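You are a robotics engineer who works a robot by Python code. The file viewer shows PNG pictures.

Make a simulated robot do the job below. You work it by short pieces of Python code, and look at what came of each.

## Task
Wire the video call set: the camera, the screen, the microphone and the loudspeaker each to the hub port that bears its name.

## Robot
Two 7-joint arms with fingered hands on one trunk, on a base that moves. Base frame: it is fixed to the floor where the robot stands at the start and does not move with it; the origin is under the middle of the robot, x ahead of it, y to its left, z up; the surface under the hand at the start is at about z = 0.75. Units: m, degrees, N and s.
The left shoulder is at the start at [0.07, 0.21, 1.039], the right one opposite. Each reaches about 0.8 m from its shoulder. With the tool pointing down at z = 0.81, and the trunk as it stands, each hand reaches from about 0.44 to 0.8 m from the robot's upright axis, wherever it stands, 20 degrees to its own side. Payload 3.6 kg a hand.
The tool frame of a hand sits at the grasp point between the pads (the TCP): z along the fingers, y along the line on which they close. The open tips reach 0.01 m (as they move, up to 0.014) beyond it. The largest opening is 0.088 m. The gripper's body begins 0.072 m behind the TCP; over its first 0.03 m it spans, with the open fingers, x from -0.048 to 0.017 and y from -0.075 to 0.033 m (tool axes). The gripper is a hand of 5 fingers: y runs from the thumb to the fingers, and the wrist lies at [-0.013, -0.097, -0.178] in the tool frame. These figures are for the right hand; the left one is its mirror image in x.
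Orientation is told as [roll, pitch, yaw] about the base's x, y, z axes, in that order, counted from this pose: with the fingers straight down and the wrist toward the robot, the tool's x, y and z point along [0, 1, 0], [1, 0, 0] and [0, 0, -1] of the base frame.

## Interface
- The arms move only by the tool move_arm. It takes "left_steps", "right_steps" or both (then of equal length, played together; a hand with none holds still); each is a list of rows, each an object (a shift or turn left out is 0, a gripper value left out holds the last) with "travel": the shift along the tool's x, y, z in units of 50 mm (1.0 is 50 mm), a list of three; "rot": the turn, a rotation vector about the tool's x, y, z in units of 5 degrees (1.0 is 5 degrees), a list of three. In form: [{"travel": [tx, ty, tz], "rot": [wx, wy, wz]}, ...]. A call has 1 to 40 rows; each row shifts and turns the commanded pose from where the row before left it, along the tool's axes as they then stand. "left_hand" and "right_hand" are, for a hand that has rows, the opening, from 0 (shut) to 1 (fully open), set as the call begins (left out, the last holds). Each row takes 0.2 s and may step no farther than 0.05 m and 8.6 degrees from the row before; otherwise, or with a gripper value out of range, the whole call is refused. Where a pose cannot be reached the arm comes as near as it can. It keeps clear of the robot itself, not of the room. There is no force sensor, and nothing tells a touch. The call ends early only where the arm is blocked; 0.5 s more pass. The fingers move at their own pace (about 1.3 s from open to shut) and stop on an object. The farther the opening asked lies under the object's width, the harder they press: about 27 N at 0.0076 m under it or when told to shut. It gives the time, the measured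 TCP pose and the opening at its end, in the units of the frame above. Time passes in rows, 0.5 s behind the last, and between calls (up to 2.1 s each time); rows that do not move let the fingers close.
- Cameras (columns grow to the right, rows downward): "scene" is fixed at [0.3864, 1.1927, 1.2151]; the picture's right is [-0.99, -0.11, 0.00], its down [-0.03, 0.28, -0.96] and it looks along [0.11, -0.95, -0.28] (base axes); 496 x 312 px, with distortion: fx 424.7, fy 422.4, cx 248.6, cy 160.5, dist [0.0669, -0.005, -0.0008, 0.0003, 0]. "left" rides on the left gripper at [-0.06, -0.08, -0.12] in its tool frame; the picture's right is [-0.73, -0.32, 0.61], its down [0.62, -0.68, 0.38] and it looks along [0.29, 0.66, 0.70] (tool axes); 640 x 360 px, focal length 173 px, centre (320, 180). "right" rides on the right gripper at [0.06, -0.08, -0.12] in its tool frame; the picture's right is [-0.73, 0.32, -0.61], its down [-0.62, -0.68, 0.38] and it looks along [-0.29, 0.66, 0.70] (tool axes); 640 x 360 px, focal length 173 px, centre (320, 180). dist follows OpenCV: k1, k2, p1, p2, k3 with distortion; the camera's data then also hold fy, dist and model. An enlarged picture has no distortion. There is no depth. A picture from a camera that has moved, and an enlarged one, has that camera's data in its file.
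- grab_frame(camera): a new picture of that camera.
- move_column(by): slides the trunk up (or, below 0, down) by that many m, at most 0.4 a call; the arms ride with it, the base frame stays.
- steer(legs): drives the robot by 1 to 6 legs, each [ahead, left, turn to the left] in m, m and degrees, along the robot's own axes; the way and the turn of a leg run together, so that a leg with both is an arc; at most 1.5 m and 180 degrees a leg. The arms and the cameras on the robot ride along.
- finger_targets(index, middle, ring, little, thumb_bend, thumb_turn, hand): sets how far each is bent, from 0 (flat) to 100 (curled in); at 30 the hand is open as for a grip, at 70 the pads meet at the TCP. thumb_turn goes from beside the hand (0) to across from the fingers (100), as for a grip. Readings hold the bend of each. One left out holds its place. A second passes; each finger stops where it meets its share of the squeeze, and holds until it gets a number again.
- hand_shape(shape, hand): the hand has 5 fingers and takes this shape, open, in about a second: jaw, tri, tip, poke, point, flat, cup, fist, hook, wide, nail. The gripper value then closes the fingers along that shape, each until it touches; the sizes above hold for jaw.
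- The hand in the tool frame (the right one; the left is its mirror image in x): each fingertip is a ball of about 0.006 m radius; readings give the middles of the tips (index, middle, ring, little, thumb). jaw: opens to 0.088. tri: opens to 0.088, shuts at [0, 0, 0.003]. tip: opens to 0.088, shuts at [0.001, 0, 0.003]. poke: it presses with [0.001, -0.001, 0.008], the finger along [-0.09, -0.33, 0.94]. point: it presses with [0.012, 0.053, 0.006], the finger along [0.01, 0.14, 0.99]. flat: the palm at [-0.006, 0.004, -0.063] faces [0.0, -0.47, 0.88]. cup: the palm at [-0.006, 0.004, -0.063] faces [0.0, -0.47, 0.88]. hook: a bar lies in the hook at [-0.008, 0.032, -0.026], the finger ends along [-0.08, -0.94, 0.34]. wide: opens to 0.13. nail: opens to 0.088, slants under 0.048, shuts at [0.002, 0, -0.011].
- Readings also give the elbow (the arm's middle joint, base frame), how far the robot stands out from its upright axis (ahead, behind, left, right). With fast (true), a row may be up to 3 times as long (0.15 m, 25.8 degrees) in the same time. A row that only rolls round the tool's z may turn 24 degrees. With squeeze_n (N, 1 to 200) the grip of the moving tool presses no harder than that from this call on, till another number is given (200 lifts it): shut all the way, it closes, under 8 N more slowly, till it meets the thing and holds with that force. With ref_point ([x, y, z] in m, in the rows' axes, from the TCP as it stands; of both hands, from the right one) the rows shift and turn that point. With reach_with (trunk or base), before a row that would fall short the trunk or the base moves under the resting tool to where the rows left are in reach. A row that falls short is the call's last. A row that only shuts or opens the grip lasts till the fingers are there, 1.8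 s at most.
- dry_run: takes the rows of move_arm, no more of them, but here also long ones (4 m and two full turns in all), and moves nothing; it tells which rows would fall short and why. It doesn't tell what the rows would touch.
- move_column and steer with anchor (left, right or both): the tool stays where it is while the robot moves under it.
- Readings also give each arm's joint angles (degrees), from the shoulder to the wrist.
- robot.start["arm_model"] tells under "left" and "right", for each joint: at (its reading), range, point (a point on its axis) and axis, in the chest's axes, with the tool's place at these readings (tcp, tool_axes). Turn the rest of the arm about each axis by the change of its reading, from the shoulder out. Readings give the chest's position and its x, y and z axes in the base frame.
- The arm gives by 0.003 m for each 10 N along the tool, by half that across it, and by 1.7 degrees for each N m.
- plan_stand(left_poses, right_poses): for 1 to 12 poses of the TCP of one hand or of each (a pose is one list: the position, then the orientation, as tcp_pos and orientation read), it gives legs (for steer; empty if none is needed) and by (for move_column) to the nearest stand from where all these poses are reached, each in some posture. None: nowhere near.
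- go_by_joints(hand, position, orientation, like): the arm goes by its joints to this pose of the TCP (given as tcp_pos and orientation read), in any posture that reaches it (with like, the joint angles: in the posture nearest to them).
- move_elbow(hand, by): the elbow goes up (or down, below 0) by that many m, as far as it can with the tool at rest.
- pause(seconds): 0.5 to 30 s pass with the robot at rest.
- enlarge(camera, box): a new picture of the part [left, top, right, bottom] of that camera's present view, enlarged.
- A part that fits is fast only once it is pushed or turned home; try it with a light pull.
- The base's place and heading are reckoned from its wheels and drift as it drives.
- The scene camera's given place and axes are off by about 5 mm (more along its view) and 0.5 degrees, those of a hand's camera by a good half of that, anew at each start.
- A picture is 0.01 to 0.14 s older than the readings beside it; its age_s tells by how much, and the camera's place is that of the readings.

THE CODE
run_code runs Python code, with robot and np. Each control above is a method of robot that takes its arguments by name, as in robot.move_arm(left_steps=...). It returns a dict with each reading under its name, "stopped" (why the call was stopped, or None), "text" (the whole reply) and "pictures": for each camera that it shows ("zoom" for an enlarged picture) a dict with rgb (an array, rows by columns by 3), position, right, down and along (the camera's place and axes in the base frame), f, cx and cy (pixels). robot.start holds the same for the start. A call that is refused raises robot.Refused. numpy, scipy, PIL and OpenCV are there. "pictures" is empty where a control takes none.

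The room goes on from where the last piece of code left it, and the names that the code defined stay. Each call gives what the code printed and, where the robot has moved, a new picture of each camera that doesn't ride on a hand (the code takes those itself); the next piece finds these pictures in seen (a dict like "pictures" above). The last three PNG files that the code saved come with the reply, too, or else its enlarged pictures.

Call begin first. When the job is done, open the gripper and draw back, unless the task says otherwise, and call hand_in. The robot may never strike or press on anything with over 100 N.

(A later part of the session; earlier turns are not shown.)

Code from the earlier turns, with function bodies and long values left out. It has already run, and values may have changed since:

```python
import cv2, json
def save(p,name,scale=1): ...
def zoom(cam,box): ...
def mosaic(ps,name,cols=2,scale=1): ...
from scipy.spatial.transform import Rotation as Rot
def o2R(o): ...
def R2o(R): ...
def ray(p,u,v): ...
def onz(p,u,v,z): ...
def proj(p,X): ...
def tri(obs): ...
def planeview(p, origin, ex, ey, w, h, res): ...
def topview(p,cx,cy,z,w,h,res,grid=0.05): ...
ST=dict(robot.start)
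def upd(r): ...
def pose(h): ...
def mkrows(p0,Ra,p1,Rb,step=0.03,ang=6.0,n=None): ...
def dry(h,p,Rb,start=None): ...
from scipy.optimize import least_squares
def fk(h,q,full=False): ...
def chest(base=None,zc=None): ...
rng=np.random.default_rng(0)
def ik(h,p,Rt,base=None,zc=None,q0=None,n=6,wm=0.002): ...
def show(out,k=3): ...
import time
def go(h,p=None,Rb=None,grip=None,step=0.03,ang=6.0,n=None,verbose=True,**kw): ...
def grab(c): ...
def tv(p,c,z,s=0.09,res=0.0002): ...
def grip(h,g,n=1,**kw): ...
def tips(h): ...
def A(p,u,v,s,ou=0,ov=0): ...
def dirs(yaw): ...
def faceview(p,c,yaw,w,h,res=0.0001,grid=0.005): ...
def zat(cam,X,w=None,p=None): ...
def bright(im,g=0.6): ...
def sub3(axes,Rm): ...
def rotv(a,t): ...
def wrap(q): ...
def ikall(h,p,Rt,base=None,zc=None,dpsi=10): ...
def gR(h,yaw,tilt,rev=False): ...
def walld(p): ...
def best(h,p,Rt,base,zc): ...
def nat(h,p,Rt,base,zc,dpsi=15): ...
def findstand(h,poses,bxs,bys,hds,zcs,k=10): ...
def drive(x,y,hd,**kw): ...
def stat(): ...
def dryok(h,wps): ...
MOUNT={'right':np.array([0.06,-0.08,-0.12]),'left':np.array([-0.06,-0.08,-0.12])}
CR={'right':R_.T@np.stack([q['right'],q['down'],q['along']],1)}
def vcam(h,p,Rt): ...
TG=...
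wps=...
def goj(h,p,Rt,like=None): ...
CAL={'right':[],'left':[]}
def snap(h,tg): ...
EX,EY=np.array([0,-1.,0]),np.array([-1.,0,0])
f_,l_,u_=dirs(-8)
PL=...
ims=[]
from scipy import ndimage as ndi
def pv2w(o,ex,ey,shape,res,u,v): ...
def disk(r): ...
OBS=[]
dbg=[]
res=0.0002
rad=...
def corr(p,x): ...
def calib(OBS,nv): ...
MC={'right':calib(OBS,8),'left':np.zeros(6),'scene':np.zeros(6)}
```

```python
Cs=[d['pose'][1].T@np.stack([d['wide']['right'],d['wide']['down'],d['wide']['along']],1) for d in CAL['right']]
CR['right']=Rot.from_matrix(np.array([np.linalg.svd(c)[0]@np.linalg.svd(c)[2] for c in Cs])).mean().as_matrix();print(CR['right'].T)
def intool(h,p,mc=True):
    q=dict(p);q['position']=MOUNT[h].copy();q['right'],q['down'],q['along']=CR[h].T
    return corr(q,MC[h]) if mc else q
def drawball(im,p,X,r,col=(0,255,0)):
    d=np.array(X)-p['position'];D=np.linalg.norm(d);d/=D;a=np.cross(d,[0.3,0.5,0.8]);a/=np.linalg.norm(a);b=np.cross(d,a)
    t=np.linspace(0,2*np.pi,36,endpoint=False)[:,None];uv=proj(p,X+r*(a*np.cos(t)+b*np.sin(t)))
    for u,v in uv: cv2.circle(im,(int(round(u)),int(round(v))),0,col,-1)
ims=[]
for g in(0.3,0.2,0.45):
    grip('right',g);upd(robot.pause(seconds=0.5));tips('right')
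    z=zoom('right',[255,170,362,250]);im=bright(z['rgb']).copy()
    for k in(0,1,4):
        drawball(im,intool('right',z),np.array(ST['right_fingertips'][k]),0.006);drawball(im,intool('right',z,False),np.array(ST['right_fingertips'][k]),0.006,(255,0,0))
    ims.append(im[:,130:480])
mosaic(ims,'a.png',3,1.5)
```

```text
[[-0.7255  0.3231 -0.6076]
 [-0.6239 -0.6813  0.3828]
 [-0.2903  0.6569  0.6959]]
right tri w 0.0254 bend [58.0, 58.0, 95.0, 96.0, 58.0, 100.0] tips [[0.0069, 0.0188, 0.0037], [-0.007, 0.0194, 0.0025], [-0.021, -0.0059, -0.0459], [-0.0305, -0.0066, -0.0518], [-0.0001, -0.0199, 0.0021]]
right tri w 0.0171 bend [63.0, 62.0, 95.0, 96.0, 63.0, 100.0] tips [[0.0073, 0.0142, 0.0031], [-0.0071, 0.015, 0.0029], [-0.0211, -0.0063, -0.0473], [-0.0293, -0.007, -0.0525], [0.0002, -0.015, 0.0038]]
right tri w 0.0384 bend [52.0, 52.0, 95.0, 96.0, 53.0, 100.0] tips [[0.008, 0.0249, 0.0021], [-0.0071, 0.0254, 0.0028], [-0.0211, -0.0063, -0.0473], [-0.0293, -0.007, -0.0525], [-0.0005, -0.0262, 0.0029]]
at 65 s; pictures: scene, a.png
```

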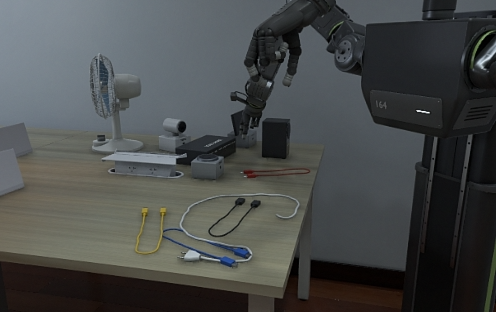

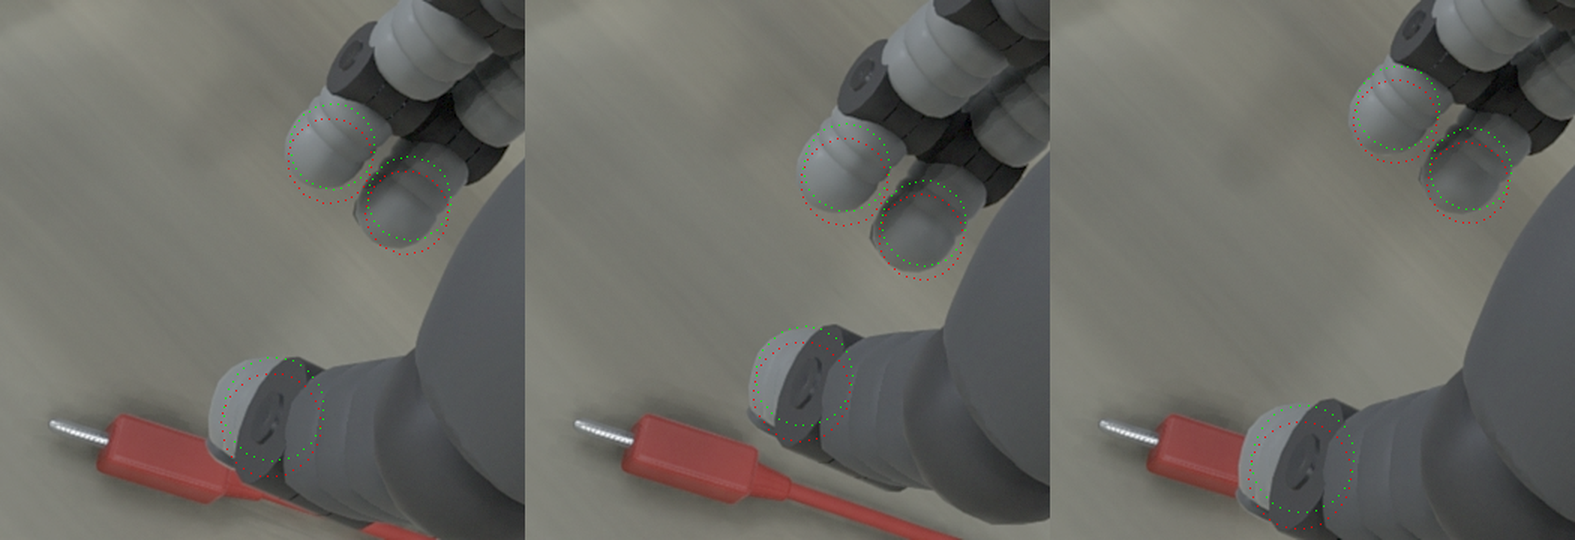

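```python
_zoom=zoom
def zoom(cam,box):
    q=corr(robot.enlarge(camera=cam,box=[int(b) for b in box])['pictures']['zoom'],MC[cam]);q['cam']=cam;return q
def grab(cam):
    q=corr(robot.grab_frame(camera=cam)['pictures'][cam],MC[cam]);q['cam']=cam;return q
CMD={h:pose(h) for h in('left','right')}
def sync(h,a=1.0):
    p,Rr=pose(h);p0,Ra=CMD[h];CMD[h]=(p0+a*(p-p0),Ra@Rot.from_rotvec(a*Rot.from_matrix(Ra.T@Rr).as_rotvec()).as_matrix())
def go(h,p=None,Rb=None,grip=None,step=0.03,ang=6.0,n=None,verbose=True,blend=0.0,**kw):
    p0,Ra=CMD[h]
    p=p0.copy() if p is None else np.array(p,float)
    Rb=Ra if Rb is None else (o2R(Rb) if np.ndim(Rb)==1 else Rb)
    rows=mkrows(p0,Ra,p,Rb,step,ang,n)
    while rows:
        a={h+'_steps':rows[:40]};rows=rows[40:]
        if grip is not None: a[h+'_hand']=float(grip)
        r=upd(robot.move_arm(**a,**kw))
        if r['stopped']: break
    p1,R1=pose(h);CMD[h]=(p,Rb);ea=Rot.from_matrix(R1@Rb.T).as_rotvec(degrees=True)
    bad=r['stopped'] or np.linalg.norm(p1-p)>0.006 or np.linalg.norm(ea)>2
    if verbose or bad: print(h,'at',p1,'err',np.round((p1-p)*1000,1),np.round(ea,1),'w',ST[h+'_gripper_width'],'q',np.round(ST[h+'_joint angles']).astype(int),'stop',r['stopped'])
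    if bad: print('!!! OFF',[l for l in r['text'].split('\n') if 'short' in l or 'block' in l]);sync(h)
    elif blend: sync(h,blend)
    return not bad
_goj=goj;_drive=drive
def goj(h,p,Rt,like=None):
    r=_goj(h,p,Rt,like);CMD[h]=(np.array(p,float),Rt if np.ndim(Rt)==2 else o2R(Rt));
    if r['stopped']: sync(h)
    return r
def drive(*a,**k):
    r=_drive(*a,**k);upd(robot.pause(seconds=0.5));sync('left');sync('right');return r
def findobs(h,X,N=4000,box=((0.2,0.5),(-0.3,0.2),(0.82,1.0)),ok=lambda p,Rt,s:True,k=8,base=None,zc=None):
    out=[]
    for i in range(N):
        p=np.array([rng.uniform(*b) for b in box]);o=[rng.uniform(-40,40),rng.uniform(-60,20),rng.uniform(-90,90)];Rt=o2R(o)
        c=vcam(h,p,Rt);u,v=proj(c,X)[0]
        if h=='right': u=640-u
        if not(430<u<590 and 40<v<320): continue
        ss=[s for s in ikall(h,p,Rt,base,zc,30) if s['q'][5]<0 and s['q'][2]<0 and s['q'][1]>-10 and s['marg']>10 and ok(p,Rt,s)]
        if ss: out.append((np.linalg.norm(c['position']-X),p,o,ss[0],c['position'],(u,v)))
    out.sort(key=lambda t:t[0])
    for d,p,o,s,c,uv in out[:k]: print('%.3f'%d,np.round(p,3),np.round(o),'cam',np.round(c,2),np.round(uv),np.round(s['q']),'elb',np.round(s['elbow'],2))
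    return out
ob=findobs('left',np.array([0.651,-0.462,0.78]),8000)
```

```text
0.600 [0.416 0.018 0.826] [-30. -51.  13.] cam [ 0.26 -0.01  0.85] [586. 127.] [  8.  -9. -92.  81. -85. -46. 111.] elb [0.06 0.32 0.87]
0.615 [0.452 0.001 0.915] [ 38. -53. -65.] cam [0.3  0.03 0.89] [473. 119.] [ 23.  -9. -89.  93. -56. -24.  53.] elb [0.13 0.36 0.89]
0.618 [0.458 0.044 0.878] [ 19. -59. -38.] cam [0.3  0.04 0.86] [535.  81.] [ 17.  -6. -87.  90. -76. -31.  79.] elb [0.1  0.36 0.88]
0.621 [ 0.411 -0.016  0.838] [ 31. -56. -61.] cam [0.26 0.02 0.81] [436. 134.] [  11.   -7.  -88.   83. -101.  -18.   94.] elb [0.07 0.34 0.87]
0.628 [0.405 0.017 0.878] [ 37. -55. -52.] cam [0.25 0.02 0.85] [486.  85.] [ 14.  -5. -95.  94. -77. -39.  66.] elb [0.08 0.35 0.87]
0.632 [ 0.375 -0.006  0.85 ] [  1. -40. -23.] cam [ 0.22 -0.01  0.89] [446.  92.] [ -4.  -8. -84.  99. -48. -38.  41.] elb [0.01 0.29 0.87]
0.633 [ 0.297 -0.047  0.863] [ 31. -51. -33.] cam [ 0.15 -0.08  0.85] [472.  76.] [ -16.  -10.  -98.   85. -102.  -53.   65.] elb [-0.04  0.24  0.88]
0.639 [ 0.314 -0.047  0.914] [-34. -50.  19.] cam [ 0.16 -0.08  0.94] [532. 189.] [ -31.  -10.  -83.   94. -114.  -34.  100.] elb [-0.09  0.21  0.91]
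at 65 s; pictures: none, as the robot has not moved
```

```python
p=[0.42,0.03,0.90];Rt=o2R([-15,-48,5])
print(proj(vcam('left',p,Rt),[[0.651,-0.462,0.78],[0.641,-0.195,0.78],[0.547,-0.245,0.755],[0.416,-0.49,0.78]]))
o=[s for s in ikall('left',p,Rt) if s['q'][5]<0 and s['q'][2]<0];show(o,8)
print(dryok('left',[([0.45,0.3,1.0],[0,-25,10]),(p,Rt)]))
```

```text
[[ 631.27     98.9783]
 [ 472.7704  178.9939]
 [ 571.4532  183.6186]
 [1991.1431 -231.1633]]
[  6. -11. -89.  98. -63. -53.  73.] e 0.000 0.0 marg 12 elb [0.06 0.31 0.88]
[ 14. -11. -94.  98. -59. -60.  78.] e 0.000 0.0 marg 12 elb [0.09 0.33 0.88]
[ -1. -12. -83.  98. -67. -46.  69.] e 0.000 0.0 marg 11 elb [0.04 0.28 0.87]
[ 21. -12. -99.  98. -55. -66.  82.] e 0.000 0.0 marg 11 elb [0.12 0.34 0.89]
[ -9. -13. -78.  98. -70. -39.  65.] e 0.000 0.0 marg 10 elb [0.01 0.26 0.88]
[-16. -14. -73.  98. -74. -32.  61.] e 0.000 0.0 marg 9 elb [-0.01  0.23  0.89]
[  29.  -14. -105.   98.  -51.  -73.   87.] e 0.000 0.0 marg 8 elb [0.15 0.35 0.91]
[-23. -17. -68.  98. -76. -24.  56.] e 0.000 0.0 marg 6 elb [-0.03  0.21  0.9 ]
left hand would fall short: row 2 (row 2: the arm would meet the robot's body; short by 0.202 m and 21.0 degrees; no clear posture reaches the last pose from here; it does with the base -0.1 m ahead and 0.0 to the left; it does with the tool turned by [-8.0, -11.0, -6.0] degrees about the base axes; with reach_with the robot looks for a place from which the rows are in reach)
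at 65 s; pictures: scene
```

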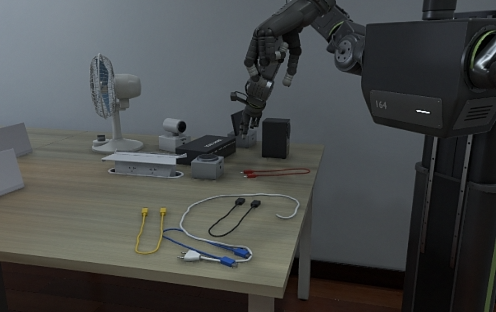

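```python
for p,o in (([0.44,0.08,0.92],[0,-30,-25]),([0.44,0.1,0.92],[0,-40,-25]),([0.45,0.15,0.92],[0,-30,-25]),([0.42,0.05,0.92],[10,-30,-35]),([0.42,0.12,0.90],[0,-20,-35])):
    Rt=o2R(o);c=vcam('left',p,Rt)
    print(p,o,np.round(c['position'],2),np.round(proj(c,[[0.651,-0.462,0.78],[0.641,-0.195,0.78]])).tolist(),dryok('left',[([0.45,0.3,1.0],[0,-20,-10]),(p,Rt)])[:200])
```

```text
[0.44, 0.08, 0.92] [0, -30, -25] [0.3  0.08 0.98] [[472.0, 69.0], [415.0, 139.0]] every row is in reach
[0.44, 0.1, 0.92] [0, -40, -25] [0.29 0.1  0.96] [[498.0, 85.0], [437.0, 152.0]] every row is in reach
[0.45, 0.15, 0.92] [0, -30, -25] [0.31 0.15 0.98] [[491.0, 50.0], [435.0, 118.0]] every row is in reach
[0.42, 0.05, 0.92] [10, -30, -35] [0.27 0.06 0.97] [[436.0, 73.0], [394.0, 146.0]] every row is in reach
[0.42, 0.12, 0.9] [0, -20, -35] [0.29 0.14 0.99] [[410.0, 61.0], [374.0, 120.0]] every row is in reach
at 65 s; pictures: scene
```

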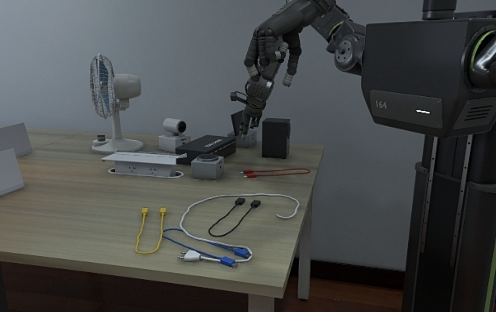

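```python
w=[([0.45,0.3,1.0],[0,-20,-10]),([0.43,0.06,0.89],[0,-40,-13])]
t=dryok('left',w);print(t)
if 'every' in t:
    for p,o in w: go('left',p,o,blend=0.5)
stat()
pl=grab('left');save(pl,'l.png',2)
mosaic([bright(zat('left',[0.66,-0.44,0.78],p=pl)['rgb']),bright(zat('left',[0.54,-0.22,0.755],p=pl)['rgb'])],'a.png',2)
```

```text
every row is in reach
left at [0.4513 0.3002 0.9991] err [ 1.3  0.2 -0.9] [ 0.1 -0.1  0. ] w 0.0246 q [ 111   16 -116  128   26  -52  101] stop None
left at [0.4308 0.0587 0.8914] err [ 0.8 -1.3  1.4] [ 0.  -0.2  0.4] w 0.0246 q [  53  -14 -112  105  -25  -78   88] stop None
left [0.4308, 0.0587, 0.8914] [0.1, -40.2, -12.7] q [52.6, -13.9, -111.8, 104.7, -24.7, -78.4, 87.6] elb [0.228, 0.4044, 0.9841] w 0.0246
right [0.5583, -0.221, 0.8976] [11.7, 0.0, -80.0] q [12.1, 124.4, -67.1, 127.3, 48.8, -55.6, 163.6] elb [0.3664, -0.2199, 1.3208] w 0.0384
base [0.0513, 0.1469, 35.1] chest [0.0525, 0.1449, 1.1698] t 69.6
at 70 s; pictures: scene, l.png, a.png
```

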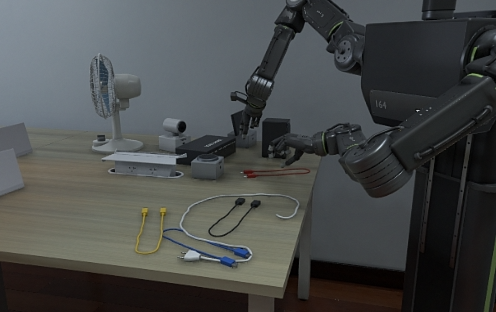

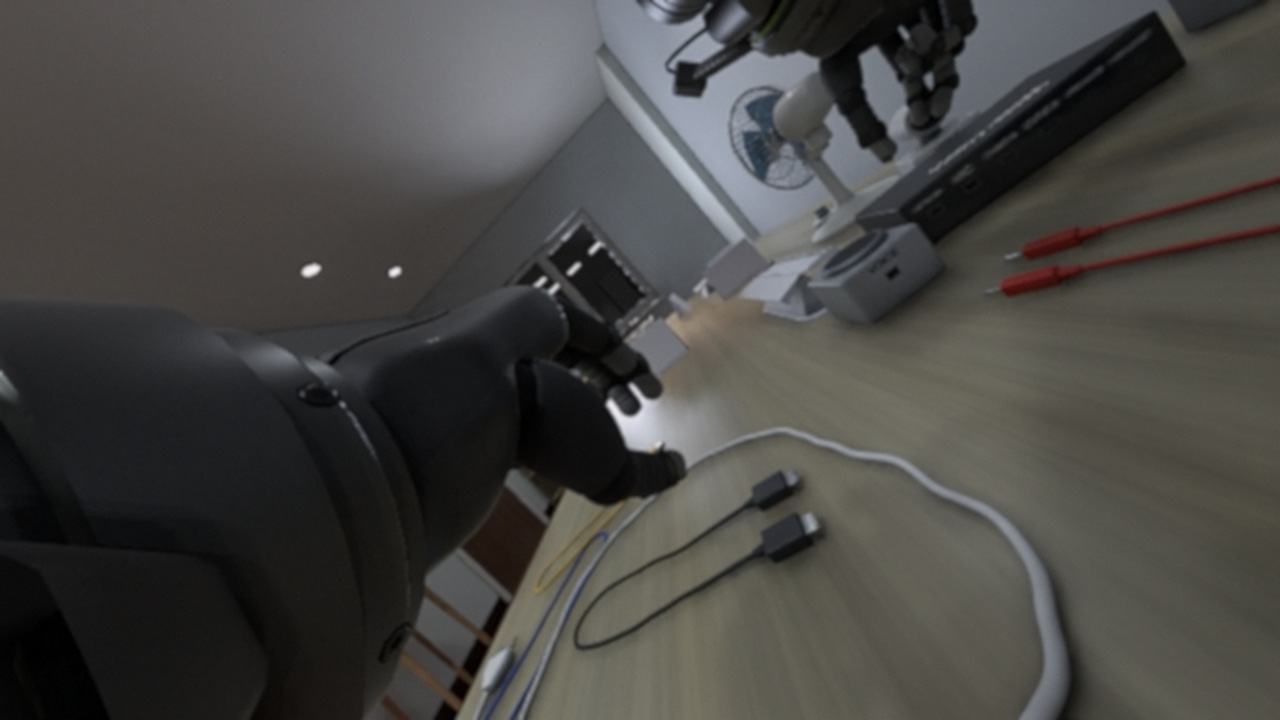

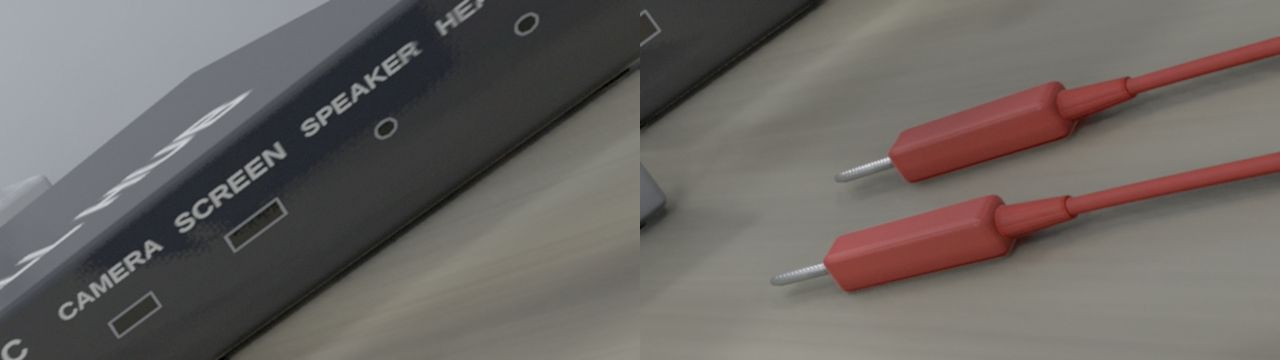

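```python
import itertools
PLUG={'red':dict(L=0.028,W=0.011,H=0.011,Lt=0.012,w=0.0035,h=0.0035,round=True),
      'black':dict(L=0.028,W=0.020,H=0.011,Lt=0.009,w=0.014,h=0.0045,round=False),
      'blue':dict(L=0.028,W=0.016,H=0.011,Lt=0.012,w=0.012,h=0.0045,round=False),
      'yellow':dict(L=0.028,W=0.016,H=0.012,Lt=0.012,w=0.012,h=0.008,round=False)}
def parts(D):
    r=0.0012;out=[('body',np.array([-D['L']+r,-D['W']/2+r,-D['H']/2+r]),np.array([-r,D['W']/2-r,D['H']/2-r]),r)]
    if D['round']: r=D['w']/2;out.append(('tong',np.array([0,-1e-6,-1e-6]),np.array([D['Lt']-r,1e-6,1e-6]),r))
    else: r=0.0003;out.append(('tong',np.array([0,-D['w']/2+r,-D['h']/2+r]),np.array([D['Lt']-r,D['w']/2-r,D['h']/2-r]),r))
    return out
BITS=np.array(list(itertools.product((0,1),repeat=3)))
def segdist(P,Dv,a,b):
    # distance between rays (P + t Dv, 0<t<1) and segment ab, sampled
    t=np.linspace(0,1,7)[:,None];Q=a+t*(b-a);s=np.clip(((Q-P)@Dv)/(Dv@Dv),0,1);return np.min(np.linalg.norm(P+s[:,None]*Dv-Q,axis=1))
def hitbox(P,Dv,lo,hi):
    with np.errstate(divide='ignore',invalid='ignore'): t1=(lo-P)/Dv;t2=(hi-P)/Dv
    a=np.max(np.minimum(t1,t2));b=np.min(np.maximum(t1,t2));return a<b and b>0 and a<1
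def silh(p,D,P,Rp,sp=0.001,occ=()):
    C=Rp.T@(np.array(p['position'])-P);out=[];ps=parts(D)
    for k,(nm,lo,hi,r) in enumerate(ps):
        V=lo+BITS*(hi-lo);cen=(lo+hi)/2
        for i in range(8):
            for ax in range(3):
                if BITS[i][ax]: continue
                j=i+(4,2,1)[ax];a,b=V[i],V[j];Ln=np.linalg.norm(b-a)
                if Ln<0.001: continue
                o=[q for q in range(3) if q!=ax];vis=[(C[q]>hi[q]) if BITS[i][q] else (C[q]<lo[q]) for q in o]
                if vis[0]==vis[1]: continue
                if nm=='tong' and ax!=0 and BITS[i][0]==0: continue
                n=np.cross(a-C,b-C);n/=np.linalg.norm(n);sg=1 if n@(a-cen)>0 else -1;n*=sg
                for t in (np.arange(int(Ln/sp))+.5)/int(Ln/sp):
                    X=a+t*(b-a)+n*r;Dv=C-X
                    if nm=='tong' and hitbox(X,Dv,ps[0][1]-0.0017,ps[0][2]+0.0017): continue
                    if nm=='body':
                        far=X-Dv*0.3
                        if hitbox(far,C-far,np.array([0,-D['w']/2-.001,-D['h']/2-.001]),np.array([D['Lt'],D['w']/2+.001,D['h']/2+.001])): continue
                        if hitbox(far,C-far,np.array([-D['L']-0.03,-.0035,-.0035]),np.array([-D['L'],.0035,.0035])): continue
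                    Xw=P+Rp@X
                    if any(segdist(Xw,Rp@Dv,a_,b_)<r_ for a_,b_,r_ in occ): continue
                    out.append((k,i,j,sg,Xw,Rp@n))
    return out
def featim(p,col):
    key='_f'+col
    if key not in p:
        im=cv2.GaussianBlur(np.asarray(p['rgb']).astype(np.float32),(0,0),0.8);r,g,b=im[...,0],im[...,1],im[...,2];s=r+g+b+15
        c={'red':(r-g),'blue':(b-r),'yellow':((r+g)/2-b),'black':-s/3}[col]
        p[key]=(c,im)
    return p[key]
def fitplug(views,col,P,Rp,free=(1,1,1,1,1,1),dims=(),occ=(),rngs=(0.003,0.002,0.001,0.0007),sig=(0.003,6.0),usetong=True,camfree=0.0,verbose=True):
    D=dict(PLUG[col]);P0=np.array(P,float);Rp0=Rp.copy();free=np.array(free,float);nd=len(dims);nv=len(views)
    x=np.zeros(6+nd+2*nv)
    def unpack(x):
        Dd=dict(D)
        for k,d in enumerate(dims): Dd[d]=D[d]+x[6+k]
        vs=[]
        for k,p in enumerate(views):
            q=dict(p)
            if camfree and k: q['position']=p['position']+x[6+nd+2*k]*np.array(p['right'])+x[7+nd+2*k]*np.array(p['down'])
            vs.append(q)
        return P0+Rp0@(x[:3]*free[:3]),Rp0@Rot.from_rotvec(x[3:6]*free[3:]).as_matrix(),Dd,vs
    for rg in rngs:
        Pc,Rc,Dd,vs=unpack(x);obs=[];dots=[[] for _ in views]
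        for vi,p in enumerate(vs):
            c,im=featim(views[vi],col);H_,W_=c.shape;ts=np.linspace(-rg,rg,41)
            for k,i,j,sg,X,n in silh(p,Dd,Pc,Rc,occ=occ):
                if k==1 and not usetong: continue
                uv=proj(p,X+ts[:,None]*n)
                if uv.min()<2 or uv[:,0].max()>W_-3 or uv[:,1].max()>H_-3: continue
                if k==0 and col!='black': g=-np.gradient(ndi.map_coordinates(c,uv.T[::-1],order=1))
                else: g=np.sqrt(sum(np.gradient(ndi.map_coordinates(im[...,q],uv.T[::-1],order=1))**2 for q in range(3)))
                m=int(np.argmax(g*(1-0.3*(ts/rg)**2)));px=np.linalg.norm(uv[1]-uv[0])
                if m in(0,40) or g[m]/px<1.5: continue
                obs.append((vi,k,i,j,sg,ray(p,*uv[m])[1]));dots[vi].append(uv[m])
        ov,ok,oi,oj,osg=[np.array([o[q] for o in obs]) for q in range(5)];od=np.array([o[5] for o in obs])
        def f(x):
            Pc,Rc,Dd,vs=unpack(x);ps=parts(Dd);V=np.array([lo+BITS*(hi-lo) for _,lo,hi,_ in ps]);rr=np.array([q[3] for q in ps])
            C=np.array([Rc.T@(p['position']-Pc) for p in vs])[ov];a=V[ok,oi]-C;b=V[ok,oj]-C;n=np.cross(a,b);n*=(osg/np.linalg.norm(n,axis=1))[:,None]
            e=np.sum(n*(od@Rc),1)*np.linalg.norm((a+b)/2,axis=1)-rr[ok]
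            return np.r_[e/0.0002,x[:3]/sig[0],x[3:6]/np.radians(sig[1]),x[6:6+nd]/0.003,x[6+nd:]/(camfree or 1)]
        s=least_squares(f,x,x_scale=0.001,loss='soft_l1' if rg>0.0015 else 'cauchy');x=s.x
    Pc,Rc,Dd,vs=unpack(x);e=f(x)[:len(obs)]*0.2
    if verbose: print(col,'P',Pc,'ypr',np.round(Rot.from_matrix(Rc).as_euler('ZYX',degrees=True),1),'n',np.bincount(ov),'med %.2f'%np.median(abs(e)),{d:round(Dd[d],4) for d in dims},np.round(x[6+nd:]*1000,1) if camfree else '')
    return dict(P=Pc,R=Rc,D=Dd,views=vs,dots=dots,occ=occ)
def crop(im,p,X,size=0.06,out=500):
    u,v=proj(p,X)[0];d=np.array(X)-p['position'];d/=np.linalg.norm(d);a=np.cross(d,[0,0.01,1.]);a/=np.linalg.norm(a);b=np.cross(d,a)
    q=dict(position=p['position'],right=a,down=b,along=d,f=out*np.linalg.norm(np.array(X)-p['position'])/size,cx=out/2,cy=out/2)
    pp=dict(p);pp['rgb']=im;q['rgb']=planeview(pp,X,a,b,size,size,size/out);return q
def overlay(p,D,P,Rp,size=0.06,out=500,occ=(),g=0.6,cen=None):
    q=crop(bright(p['rgb'],g),p,P+Rp@[-0.008,0,0] if cen is None else cen,size,out);im=q['rgb'].copy()
    for k,i,j,sg,X,n in silh(p,D,P,Rp,occ=occ):
        u,v=proj(q,X)[0];cv2.circle(im,(int(round(u)),int(round(v))),1,(0,255,0),-1)
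    u,v=proj(q,P+Rp@[D['Lt'],0,0])[0];cv2.drawMarker(im,(int(round(u)),int(round(v))),(255,255,0),cv2.MARKER_CROSS,7)
    q['rgb']=im;return q
def showfit(F,name='a.png',cols=3,**k): mosaic([overlay(p,F['D'],F['P'],F['R'],occ=F['occ'],**k) for p in F['views']],name,cols)
def Rz(a): return Rot.from_euler('z',a,degrees=True).as_matrix()
X=np.array([0.5467,-0.2455,0.7545])
vs=[corr(CAL['right'][i]['red'],MC['right']) for i in(3,2,4,5)]+[zat('left',X),zat('scene',X)]
t=time.time()
F=fitplug(vs,'red',X+dirs(22)[0]*0.014,Rz(22),dims=('L','W','H','w'),camfree=0.003,rngs=(0.008,0.005,0.003,0.002,0.001,0.0007));print(time.time()-t)
showfit(F)
```

```text
red P [ 0.5608 -0.24    0.7522] ypr [21.6  0.3  0.4] n [92 88 95 98 84 92] med 0.05 {'L': np.float64(0.0293), 'W': np.float64(0.0117), 'H': np.float64(0.0107), 'w': np.float64(0.0)} [-0.  -0.   0.5  1.4 -0.6  1.2 -0.7  1.   9.3 -1.9  4.3 -1.6]
1.234302043914795
at 70 s; pictures: a.png
```

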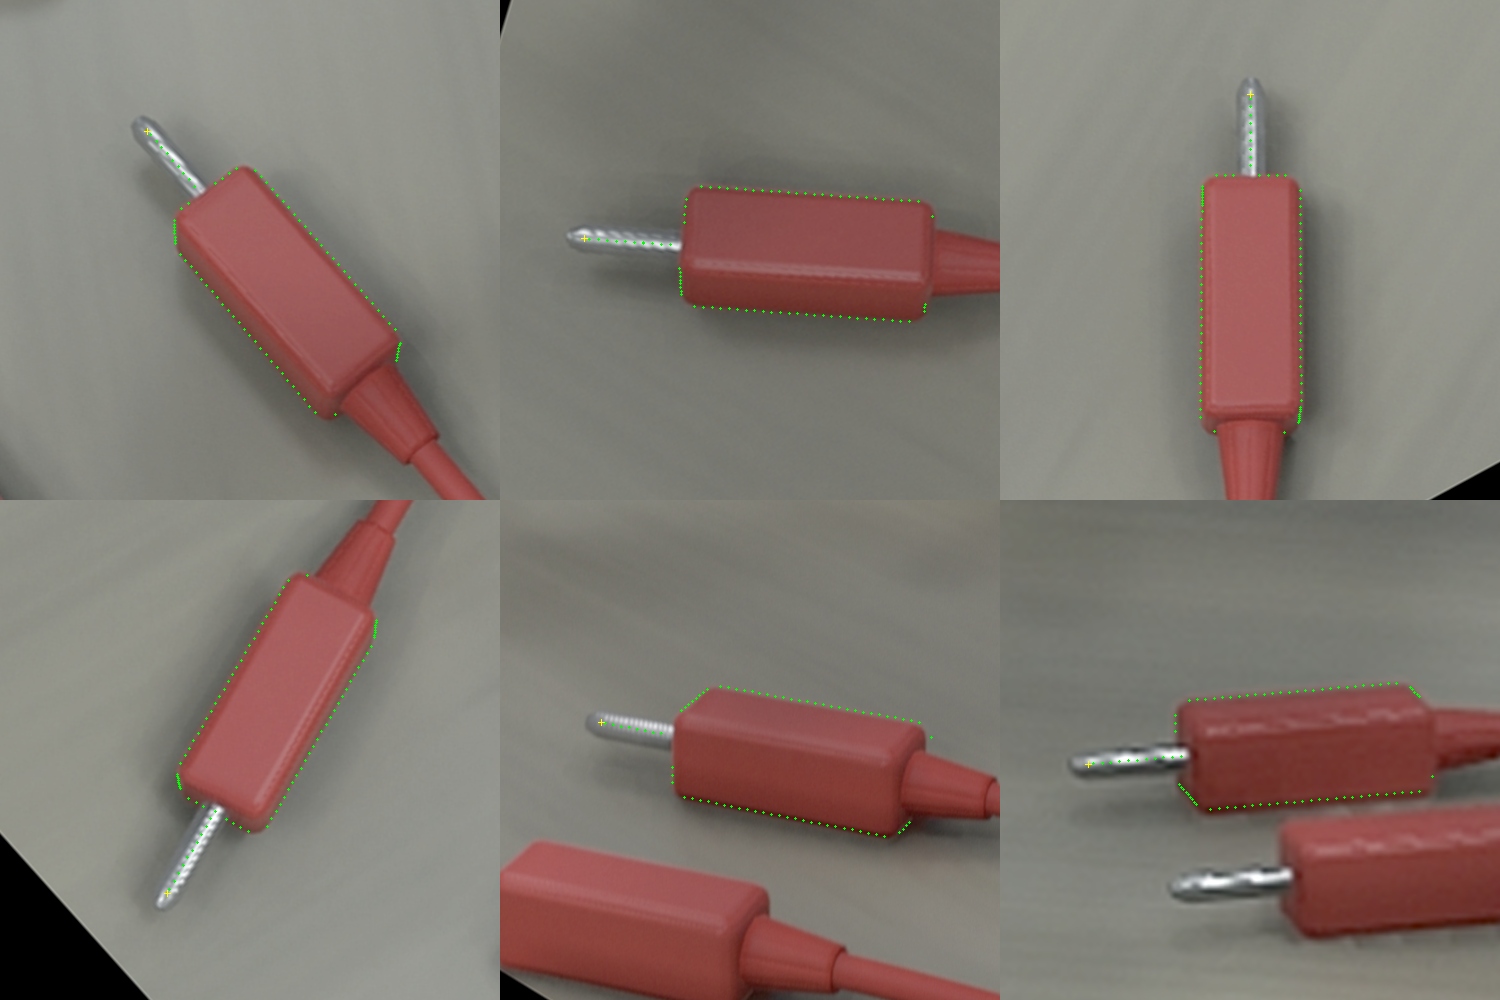

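```python
PLUG['red'].update(L=0.0295,W=0.0118,H=0.011,Lt=0.014)
def graspT(h,col,P,yaw,tilt=8,rev=False,back=0.0035,up=0.0018):
    Rt=gR(h,yaw,tilt,rev);f,l,u=dirs(yaw)
    G=np.array(P)-f*(PLUG[col]['L']/2+back)+u*up
    return G-0.003*Rt[:,2],Rt
P=F['P'].copy();P[2]=0.7545
pg,Rg=graspT('right','red',P,21.6)
hs=np.array([0.651,-0.462,0.782]);f16=dirs(-16)[0]
print(dryok('right',[(pg+[0,0,0.06],Rg),(pg,Rg),(pg+[0,0,0.06],Rg),(hs-0.07*f16+[0,0,0.04],gR('right',-16,8)),(hs-0.018*f16,gR('right',-16,8))]))
go('right',pg+[0,0,0.07],Rg,grip=0.3,blend=0.5);go('right',pg+[0,0,0.025],Rg,blend=0.3)
vs=[zat(c,P+[-0.014,-0.005,0.012]) for c in('right','left','scene')]
mosaic([crop(bright(v['rgb']),v,P+[-0.014,-0.005,0.012],0.08,500) for v in vs],'a.png',3)
```

```text
every row is in reach
right at [ 0.5459 -0.2455  0.8309] err [2.4 1.4 1.6] [-0.1 -0.1  0.3] w 0.0266 q [ 14 116 -80 121  30 -49 163] stop None
right at [ 0.5447 -0.2465  0.7835] err [ 1.2  0.4 -0.8] [ 0.1 -0.1 -0.1] w 0.0265 q [ 14 107 -83 115  26 -51 166] stop None
at 73 s; pictures: scene, a.png
```

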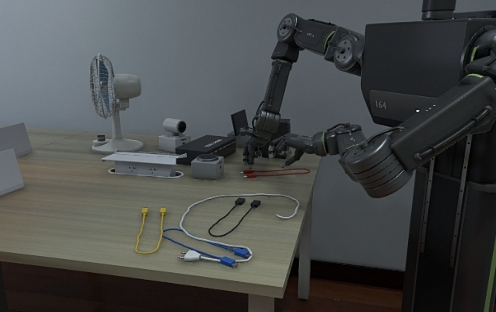

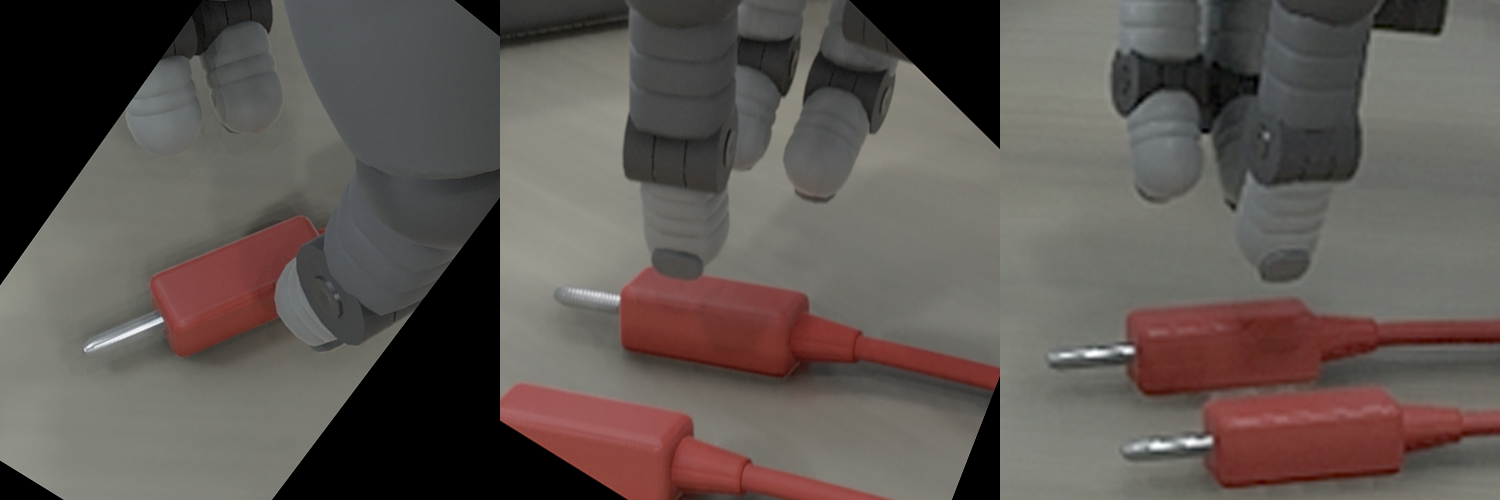

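```python
def own(h,p,T=None):
    p0,Ra=T or CMD[h];q=intool(h,p);q['position']=p0+Ra@q['position']
    for k in('right','down','along'): q[k]=Ra@q[k]
    return q
def tipsw(h,T=None):
    p0,Ra=T or CMD[h];t=np.array(ST[h+'_fingertips']);return p0+t@Ra.T
def occl(h,T=None,m=0.0008):
    p0,Ra=T or CMD[h];t=np.array(ST[h+'_fingertips']);o=[]
    def W(v): return p0+Ra@np.array(v)
    for k in((0,1) if ST[h+'_shape'] in('tri','jaw') else (0,)):
        a=t[k];b=a+[0,0.009,-0.014];c=b+[0,0.01,-0.02];o+=[(W(a),W(b),0.0065+m),(W(b),W(c),0.008+m)]
    a=t[4];b=a+[0,-0.010,-0.018];c=b+[0,-0.009,-0.028];o+=[(W(a),W(b),0.0075+m),(W(b),W(c),0.0105+m)]
    return o
def showhand(F,h,name='a.png',size=0.07,out=500,cen=None):
    ims=[]
    for p in F['views']:
        q=overlay(p,F['D'],F['P'],F['R'],size,out,F['occ'],cen=cen)
        for k in(0,1,4): drawball(q['rgb'],q,tipsw(h)[k],0.006 if k<4 else 0.0067,(0,255,255))
        ims.append(q)
    mosaic(ims,name,3)
vs[0]=own('right',vs[0])
F=fitplug(vs,'red',P,Rz(21.6),free=(1,1,0,0,0,1),usetong=False,occ=occl('right'),camfree=0.005,rngs=(0.008,0.005,0.003,0.002,0.001,0.0007))
showhand(F,'right',cen=P+[-0.014,-0.005,0.012])
```

```text
red P [ 0.5608 -0.2395  0.7545] ypr [21.7  0.   0. ] n [51 63 71] med 0.04 {} [-0.  -0.   7.1 -3.5  4.1 -3.5]
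at 73 s; pictures: a.png
```

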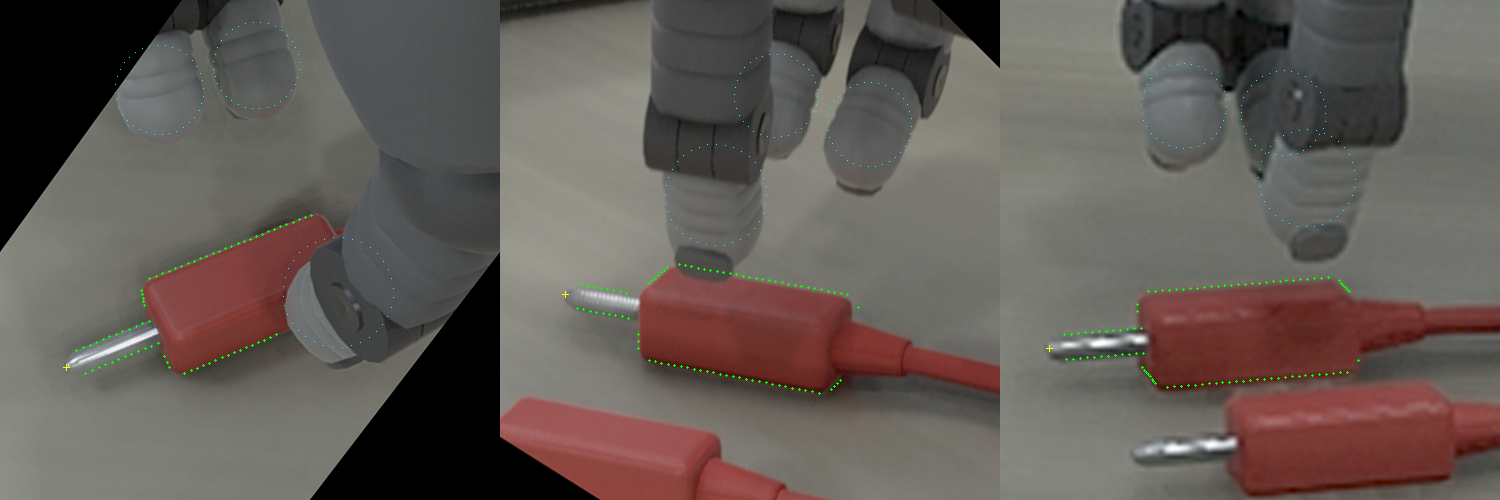

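```python
P=F['P'].copy();P[2]=0.7565
F=fitplug(vs,'red',P,F['R'],free=(1,1,0,0,0,1),usetong=False,occ=occl('right'),camfree=0.005,rngs=(0.008,0.005,0.003,0.002,0.001,0.0007))
P=F['P'];pg,Rg=graspT('right','red',P,21.7,up=0.0022)
go('right',pg+[0,0,0.012],Rg,grip=0.24,step=0.01);go('right',pg+[0,0,0.001],Rg,step=0.004)
cen=P+[-0.014,-0.005,0.006]
vs=[zat(c,cen) for c in('right','left','scene')];vs[0]=own('right',vs[0])
F=fitplug(vs,'red',P,F['R'],free=(1,1,0,0,0,1),usetong=False,occ=occl('right'),camfree=0.005,rngs=(0.008,0.005,0.003,0.002,0.001,0.0007))
showhand(F,'right',cen=cen);tips('right')
```

```text
red P [ 0.5607 -0.2385  0.7565] ypr [21.4  0.   0. ] n [51 63 71] med 0.07 {} [-0.  -0.   5.2 -4.3  4.1 -5.1]
right at [ 0.5442 -0.2455  0.772 ] err [ 0.8 -0.1 -1.7] [ 0.1 -0.1 -0.3] w 0.0188 q [ 14 105 -83 114  25 -51 167] stop None
right at [ 0.5451 -0.2465  0.762 ] err [ 1.7 -1.1 -0.7] [ 0.1 -0.1 -0.3] w 0.0207 q [ 14 103 -83 112  25 -51 168] stop None
red P [ 0.5601 -0.2377  0.7565] ypr [21.3  0.   0. ] n [51 26 41] med 0.05 {} [ 0.   0.   5.1 -3.7  4.7 -4.8]
right tri w 0.0207 bend [60.0, 60.0, 95.0, 96.0, 60.0, 100.0] tips [[0.0075, 0.0159, 0.0047], [-0.0061, 0.0166, 0.0032], [-0.0208, -0.0068, -0.0467], [-0.0311, -0.0066, -0.0519], [-0.0005, -0.0178, 0.0023]]
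at 75 s; pictures: scene, a.png
```

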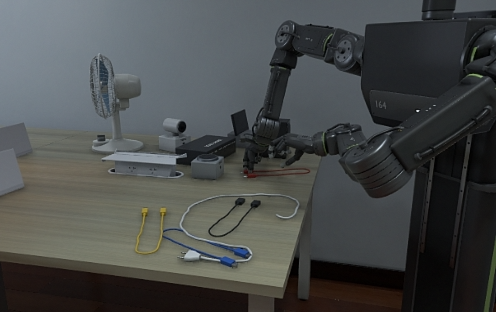

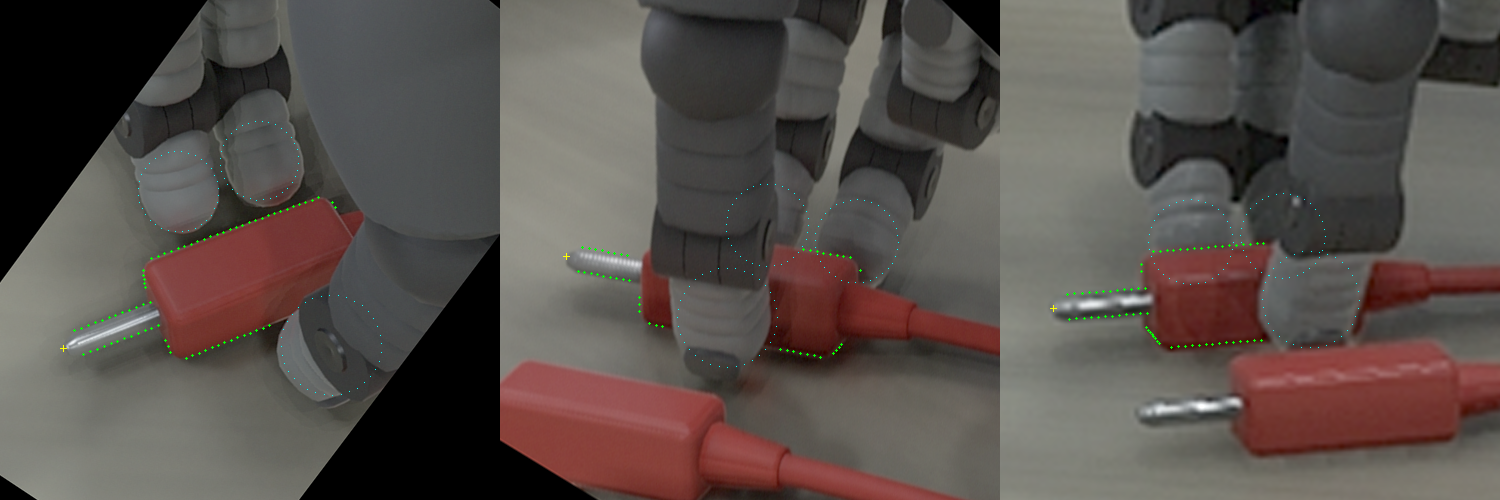

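```python
P=F['P'];pg,Rg=graspT('right','red',P,21.5,up=0.0018)
go('right',pg,Rg,step=0.004)
grip('right',0.0,squeeze_n=15);grip('right',0.0,2);tips('right')
vs0=[zat(c,cen) for c in('right','left','scene')]
go('right',pg+[0,0,0.03],Rg,step=0.008);tips('right')
cen2=cen+[0,0,0.03]
vs=[zat(c,cen2) for c in('right','left','scene')]
mosaic([crop(bright(v['rgb']),v,cen,0.07,500) for v in vs0]+[crop(bright(v['rgb']),v,cen2,0.07,500) for v in vs],'a.png',3)
```

```text
right at [ 0.543  -0.2451  0.7627] err [ 0.2 -0.6  1.4] [ 0.  -0.1  0. ] w 0.0208 q [ 14 103 -84 112  24 -52 168] stop None
right tri w 0.0082 bend [67.0, 67.0, 100.0, 100.0, 65.0, 100.0] tips [[0.0067, 0.0089, 0.0028], [-0.008, 0.0099, 0.0023], [-0.0212, -0.0061, -0.0536], [-0.031, -0.0048, -0.0574], [0.0002, -0.01, 0.0017]]
right at [ 0.5437 -0.2451  0.7915] err [ 0.9 -0.6  0.2] [ 0.1 -0.1 -0.1] w 0.0081 q [ 14 109 -82 117  27 -51 166] stop None
right tri w 0.0081 bend [67.0, 67.0, 100.0, 100.0, 66.0, 100.0] tips [[0.0067, 0.0089, 0.0028], [-0.008, 0.0099, 0.0023], [-0.0208, -0.0054, -0.0545], [-0.031, -0.0046, -0.0588], [-0.0013, -0.0101, 0.0027]]
at 79 s; pictures: scene, a.png
```

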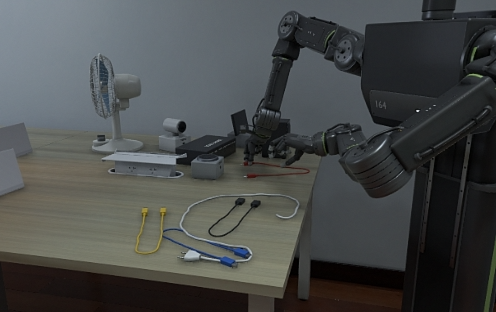

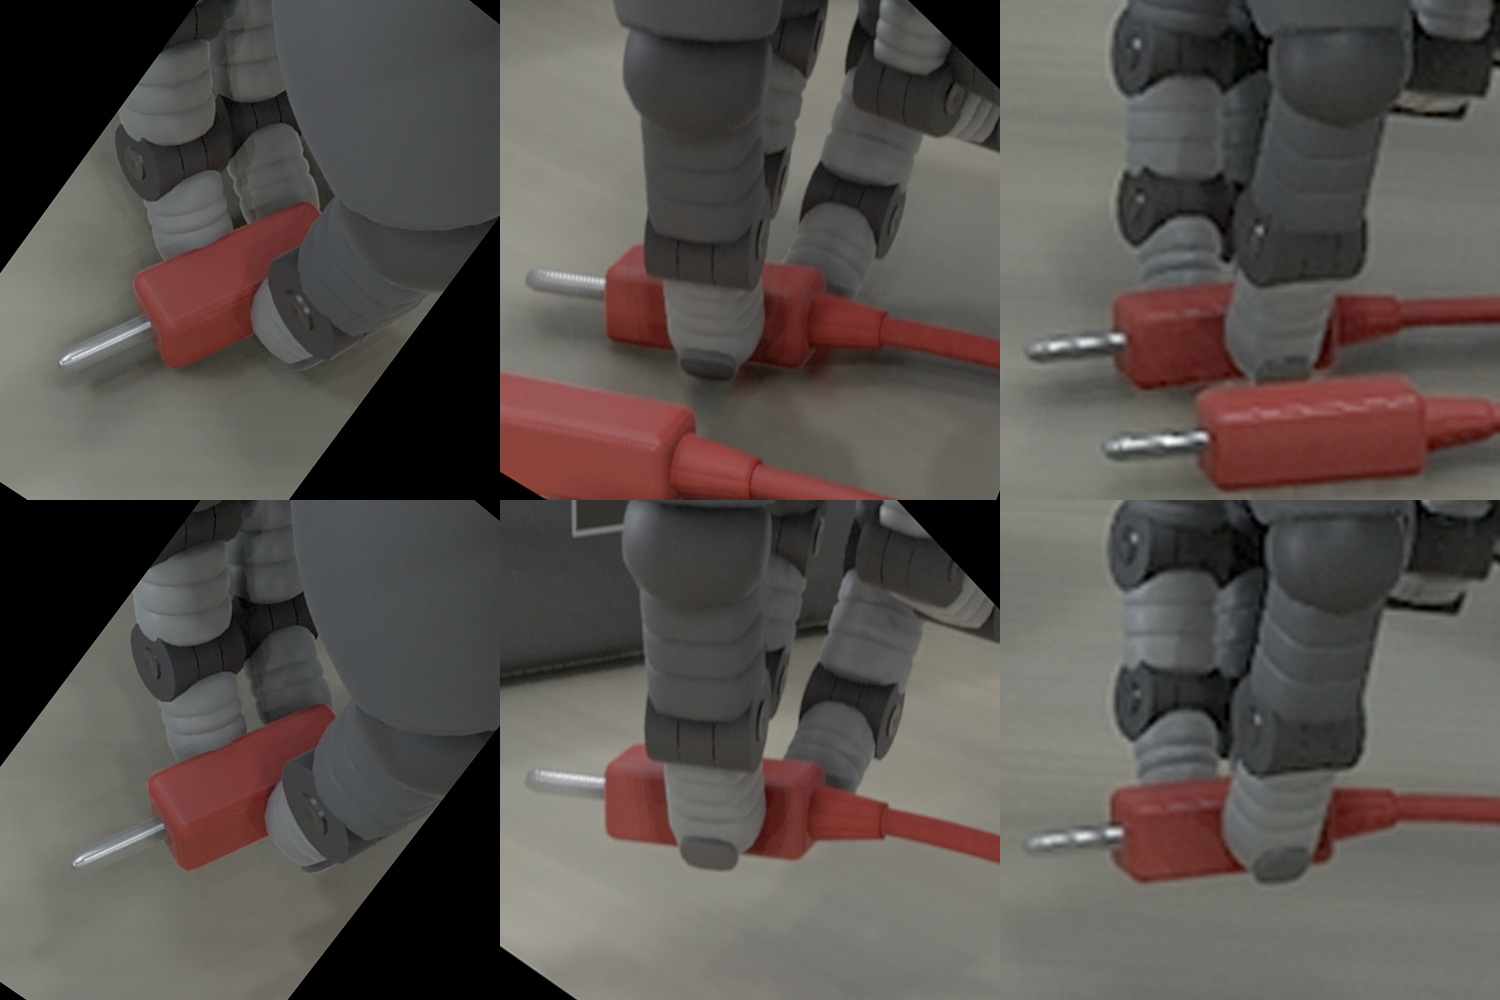

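```python
vs[0]=own('right',vs[0])
F=fitplug(vs,'red',P+[0,0,0.03],Rz(21.5),usetong=False,occ=occl('right'),camfree=0.005,rngs=(0.008,0.005,0.003,0.002,0.001,0.0007),sig=(0.001,6))
def sethold(h,F):
    p0,Ra=CMD[h];HOLD[h]=(Ra.T@(F['P']-p0),Ra.T@F['R']);print('hold',HOLD[h][0])
HOLD={};sethold('right',F)
def plugpose(h,T=None):
    p0,Ra=T or CMD[h];return p0+Ra@HOLD[h][0],Ra@HOLD[h][1]
def toolfor(h,P,Rp):
    Rt=Rp@HOLD[h][1].T;return np.array(P)-Rt@HOLD[h][0],Rt
showhand(F,'right','a.png')
HV=[]
def hubsnap():
    w=grab('right');HV.append([own('right',zat('right',X,p=w)) for X in([0.657,-0.443,0.785],[0.679,-0.367,0.785])])
hubsnap()
for Pp,yw in(([0.56,-0.31,0.80],0),([0.55,-0.39,0.80],-16),([0.575,-0.44,0.79],-16)):
    go('right',*toolfor('right',Pp,Rz(yw)),step=0.02);hubsnap()
mosaic([bright(faceview(v[0],[0.657,-0.443,0.782],-16,0.12,0.05,0.0002)) for v in HV]+[bright(faceview(v[1],[0.679,-0.367,0.782],-16,0.12,0.05,0.0002)) for v in HV],'b.png',2)
```

```text
red P [ 0.5598 -0.2357  0.7851] ypr [24.5  1.   0. ] n [30 30 35] med 0.04 {} [-0.  -0.   5.6 -2.5  3.9 -2.9]
hold [ 0.018  -0.002   0.0088]
right at [ 0.5422 -0.3121  0.8057] err [ 1.5 -1.1 -0.2] [-0.1 -0.2  0.1] w 0.0084 q [ 15 110 -82 107  49 -49 166] stop None
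right at [ 0.5328 -0.3859  0.8055] err [ 1.6 -0.3 -0.4] [-0.4 -0.1  0.3] w 0.0087 q [ 14 109 -86  92  68 -44 159] stop None
right at [ 0.5574 -0.4354  0.7967] err [1.2 0.2 0.8] [-0.4  0.   0.3] w 0.0085 q [ 14 103 -87  76  79 -40 144] stop None
at 83 s; pictures: scene, a.png, b.png
```

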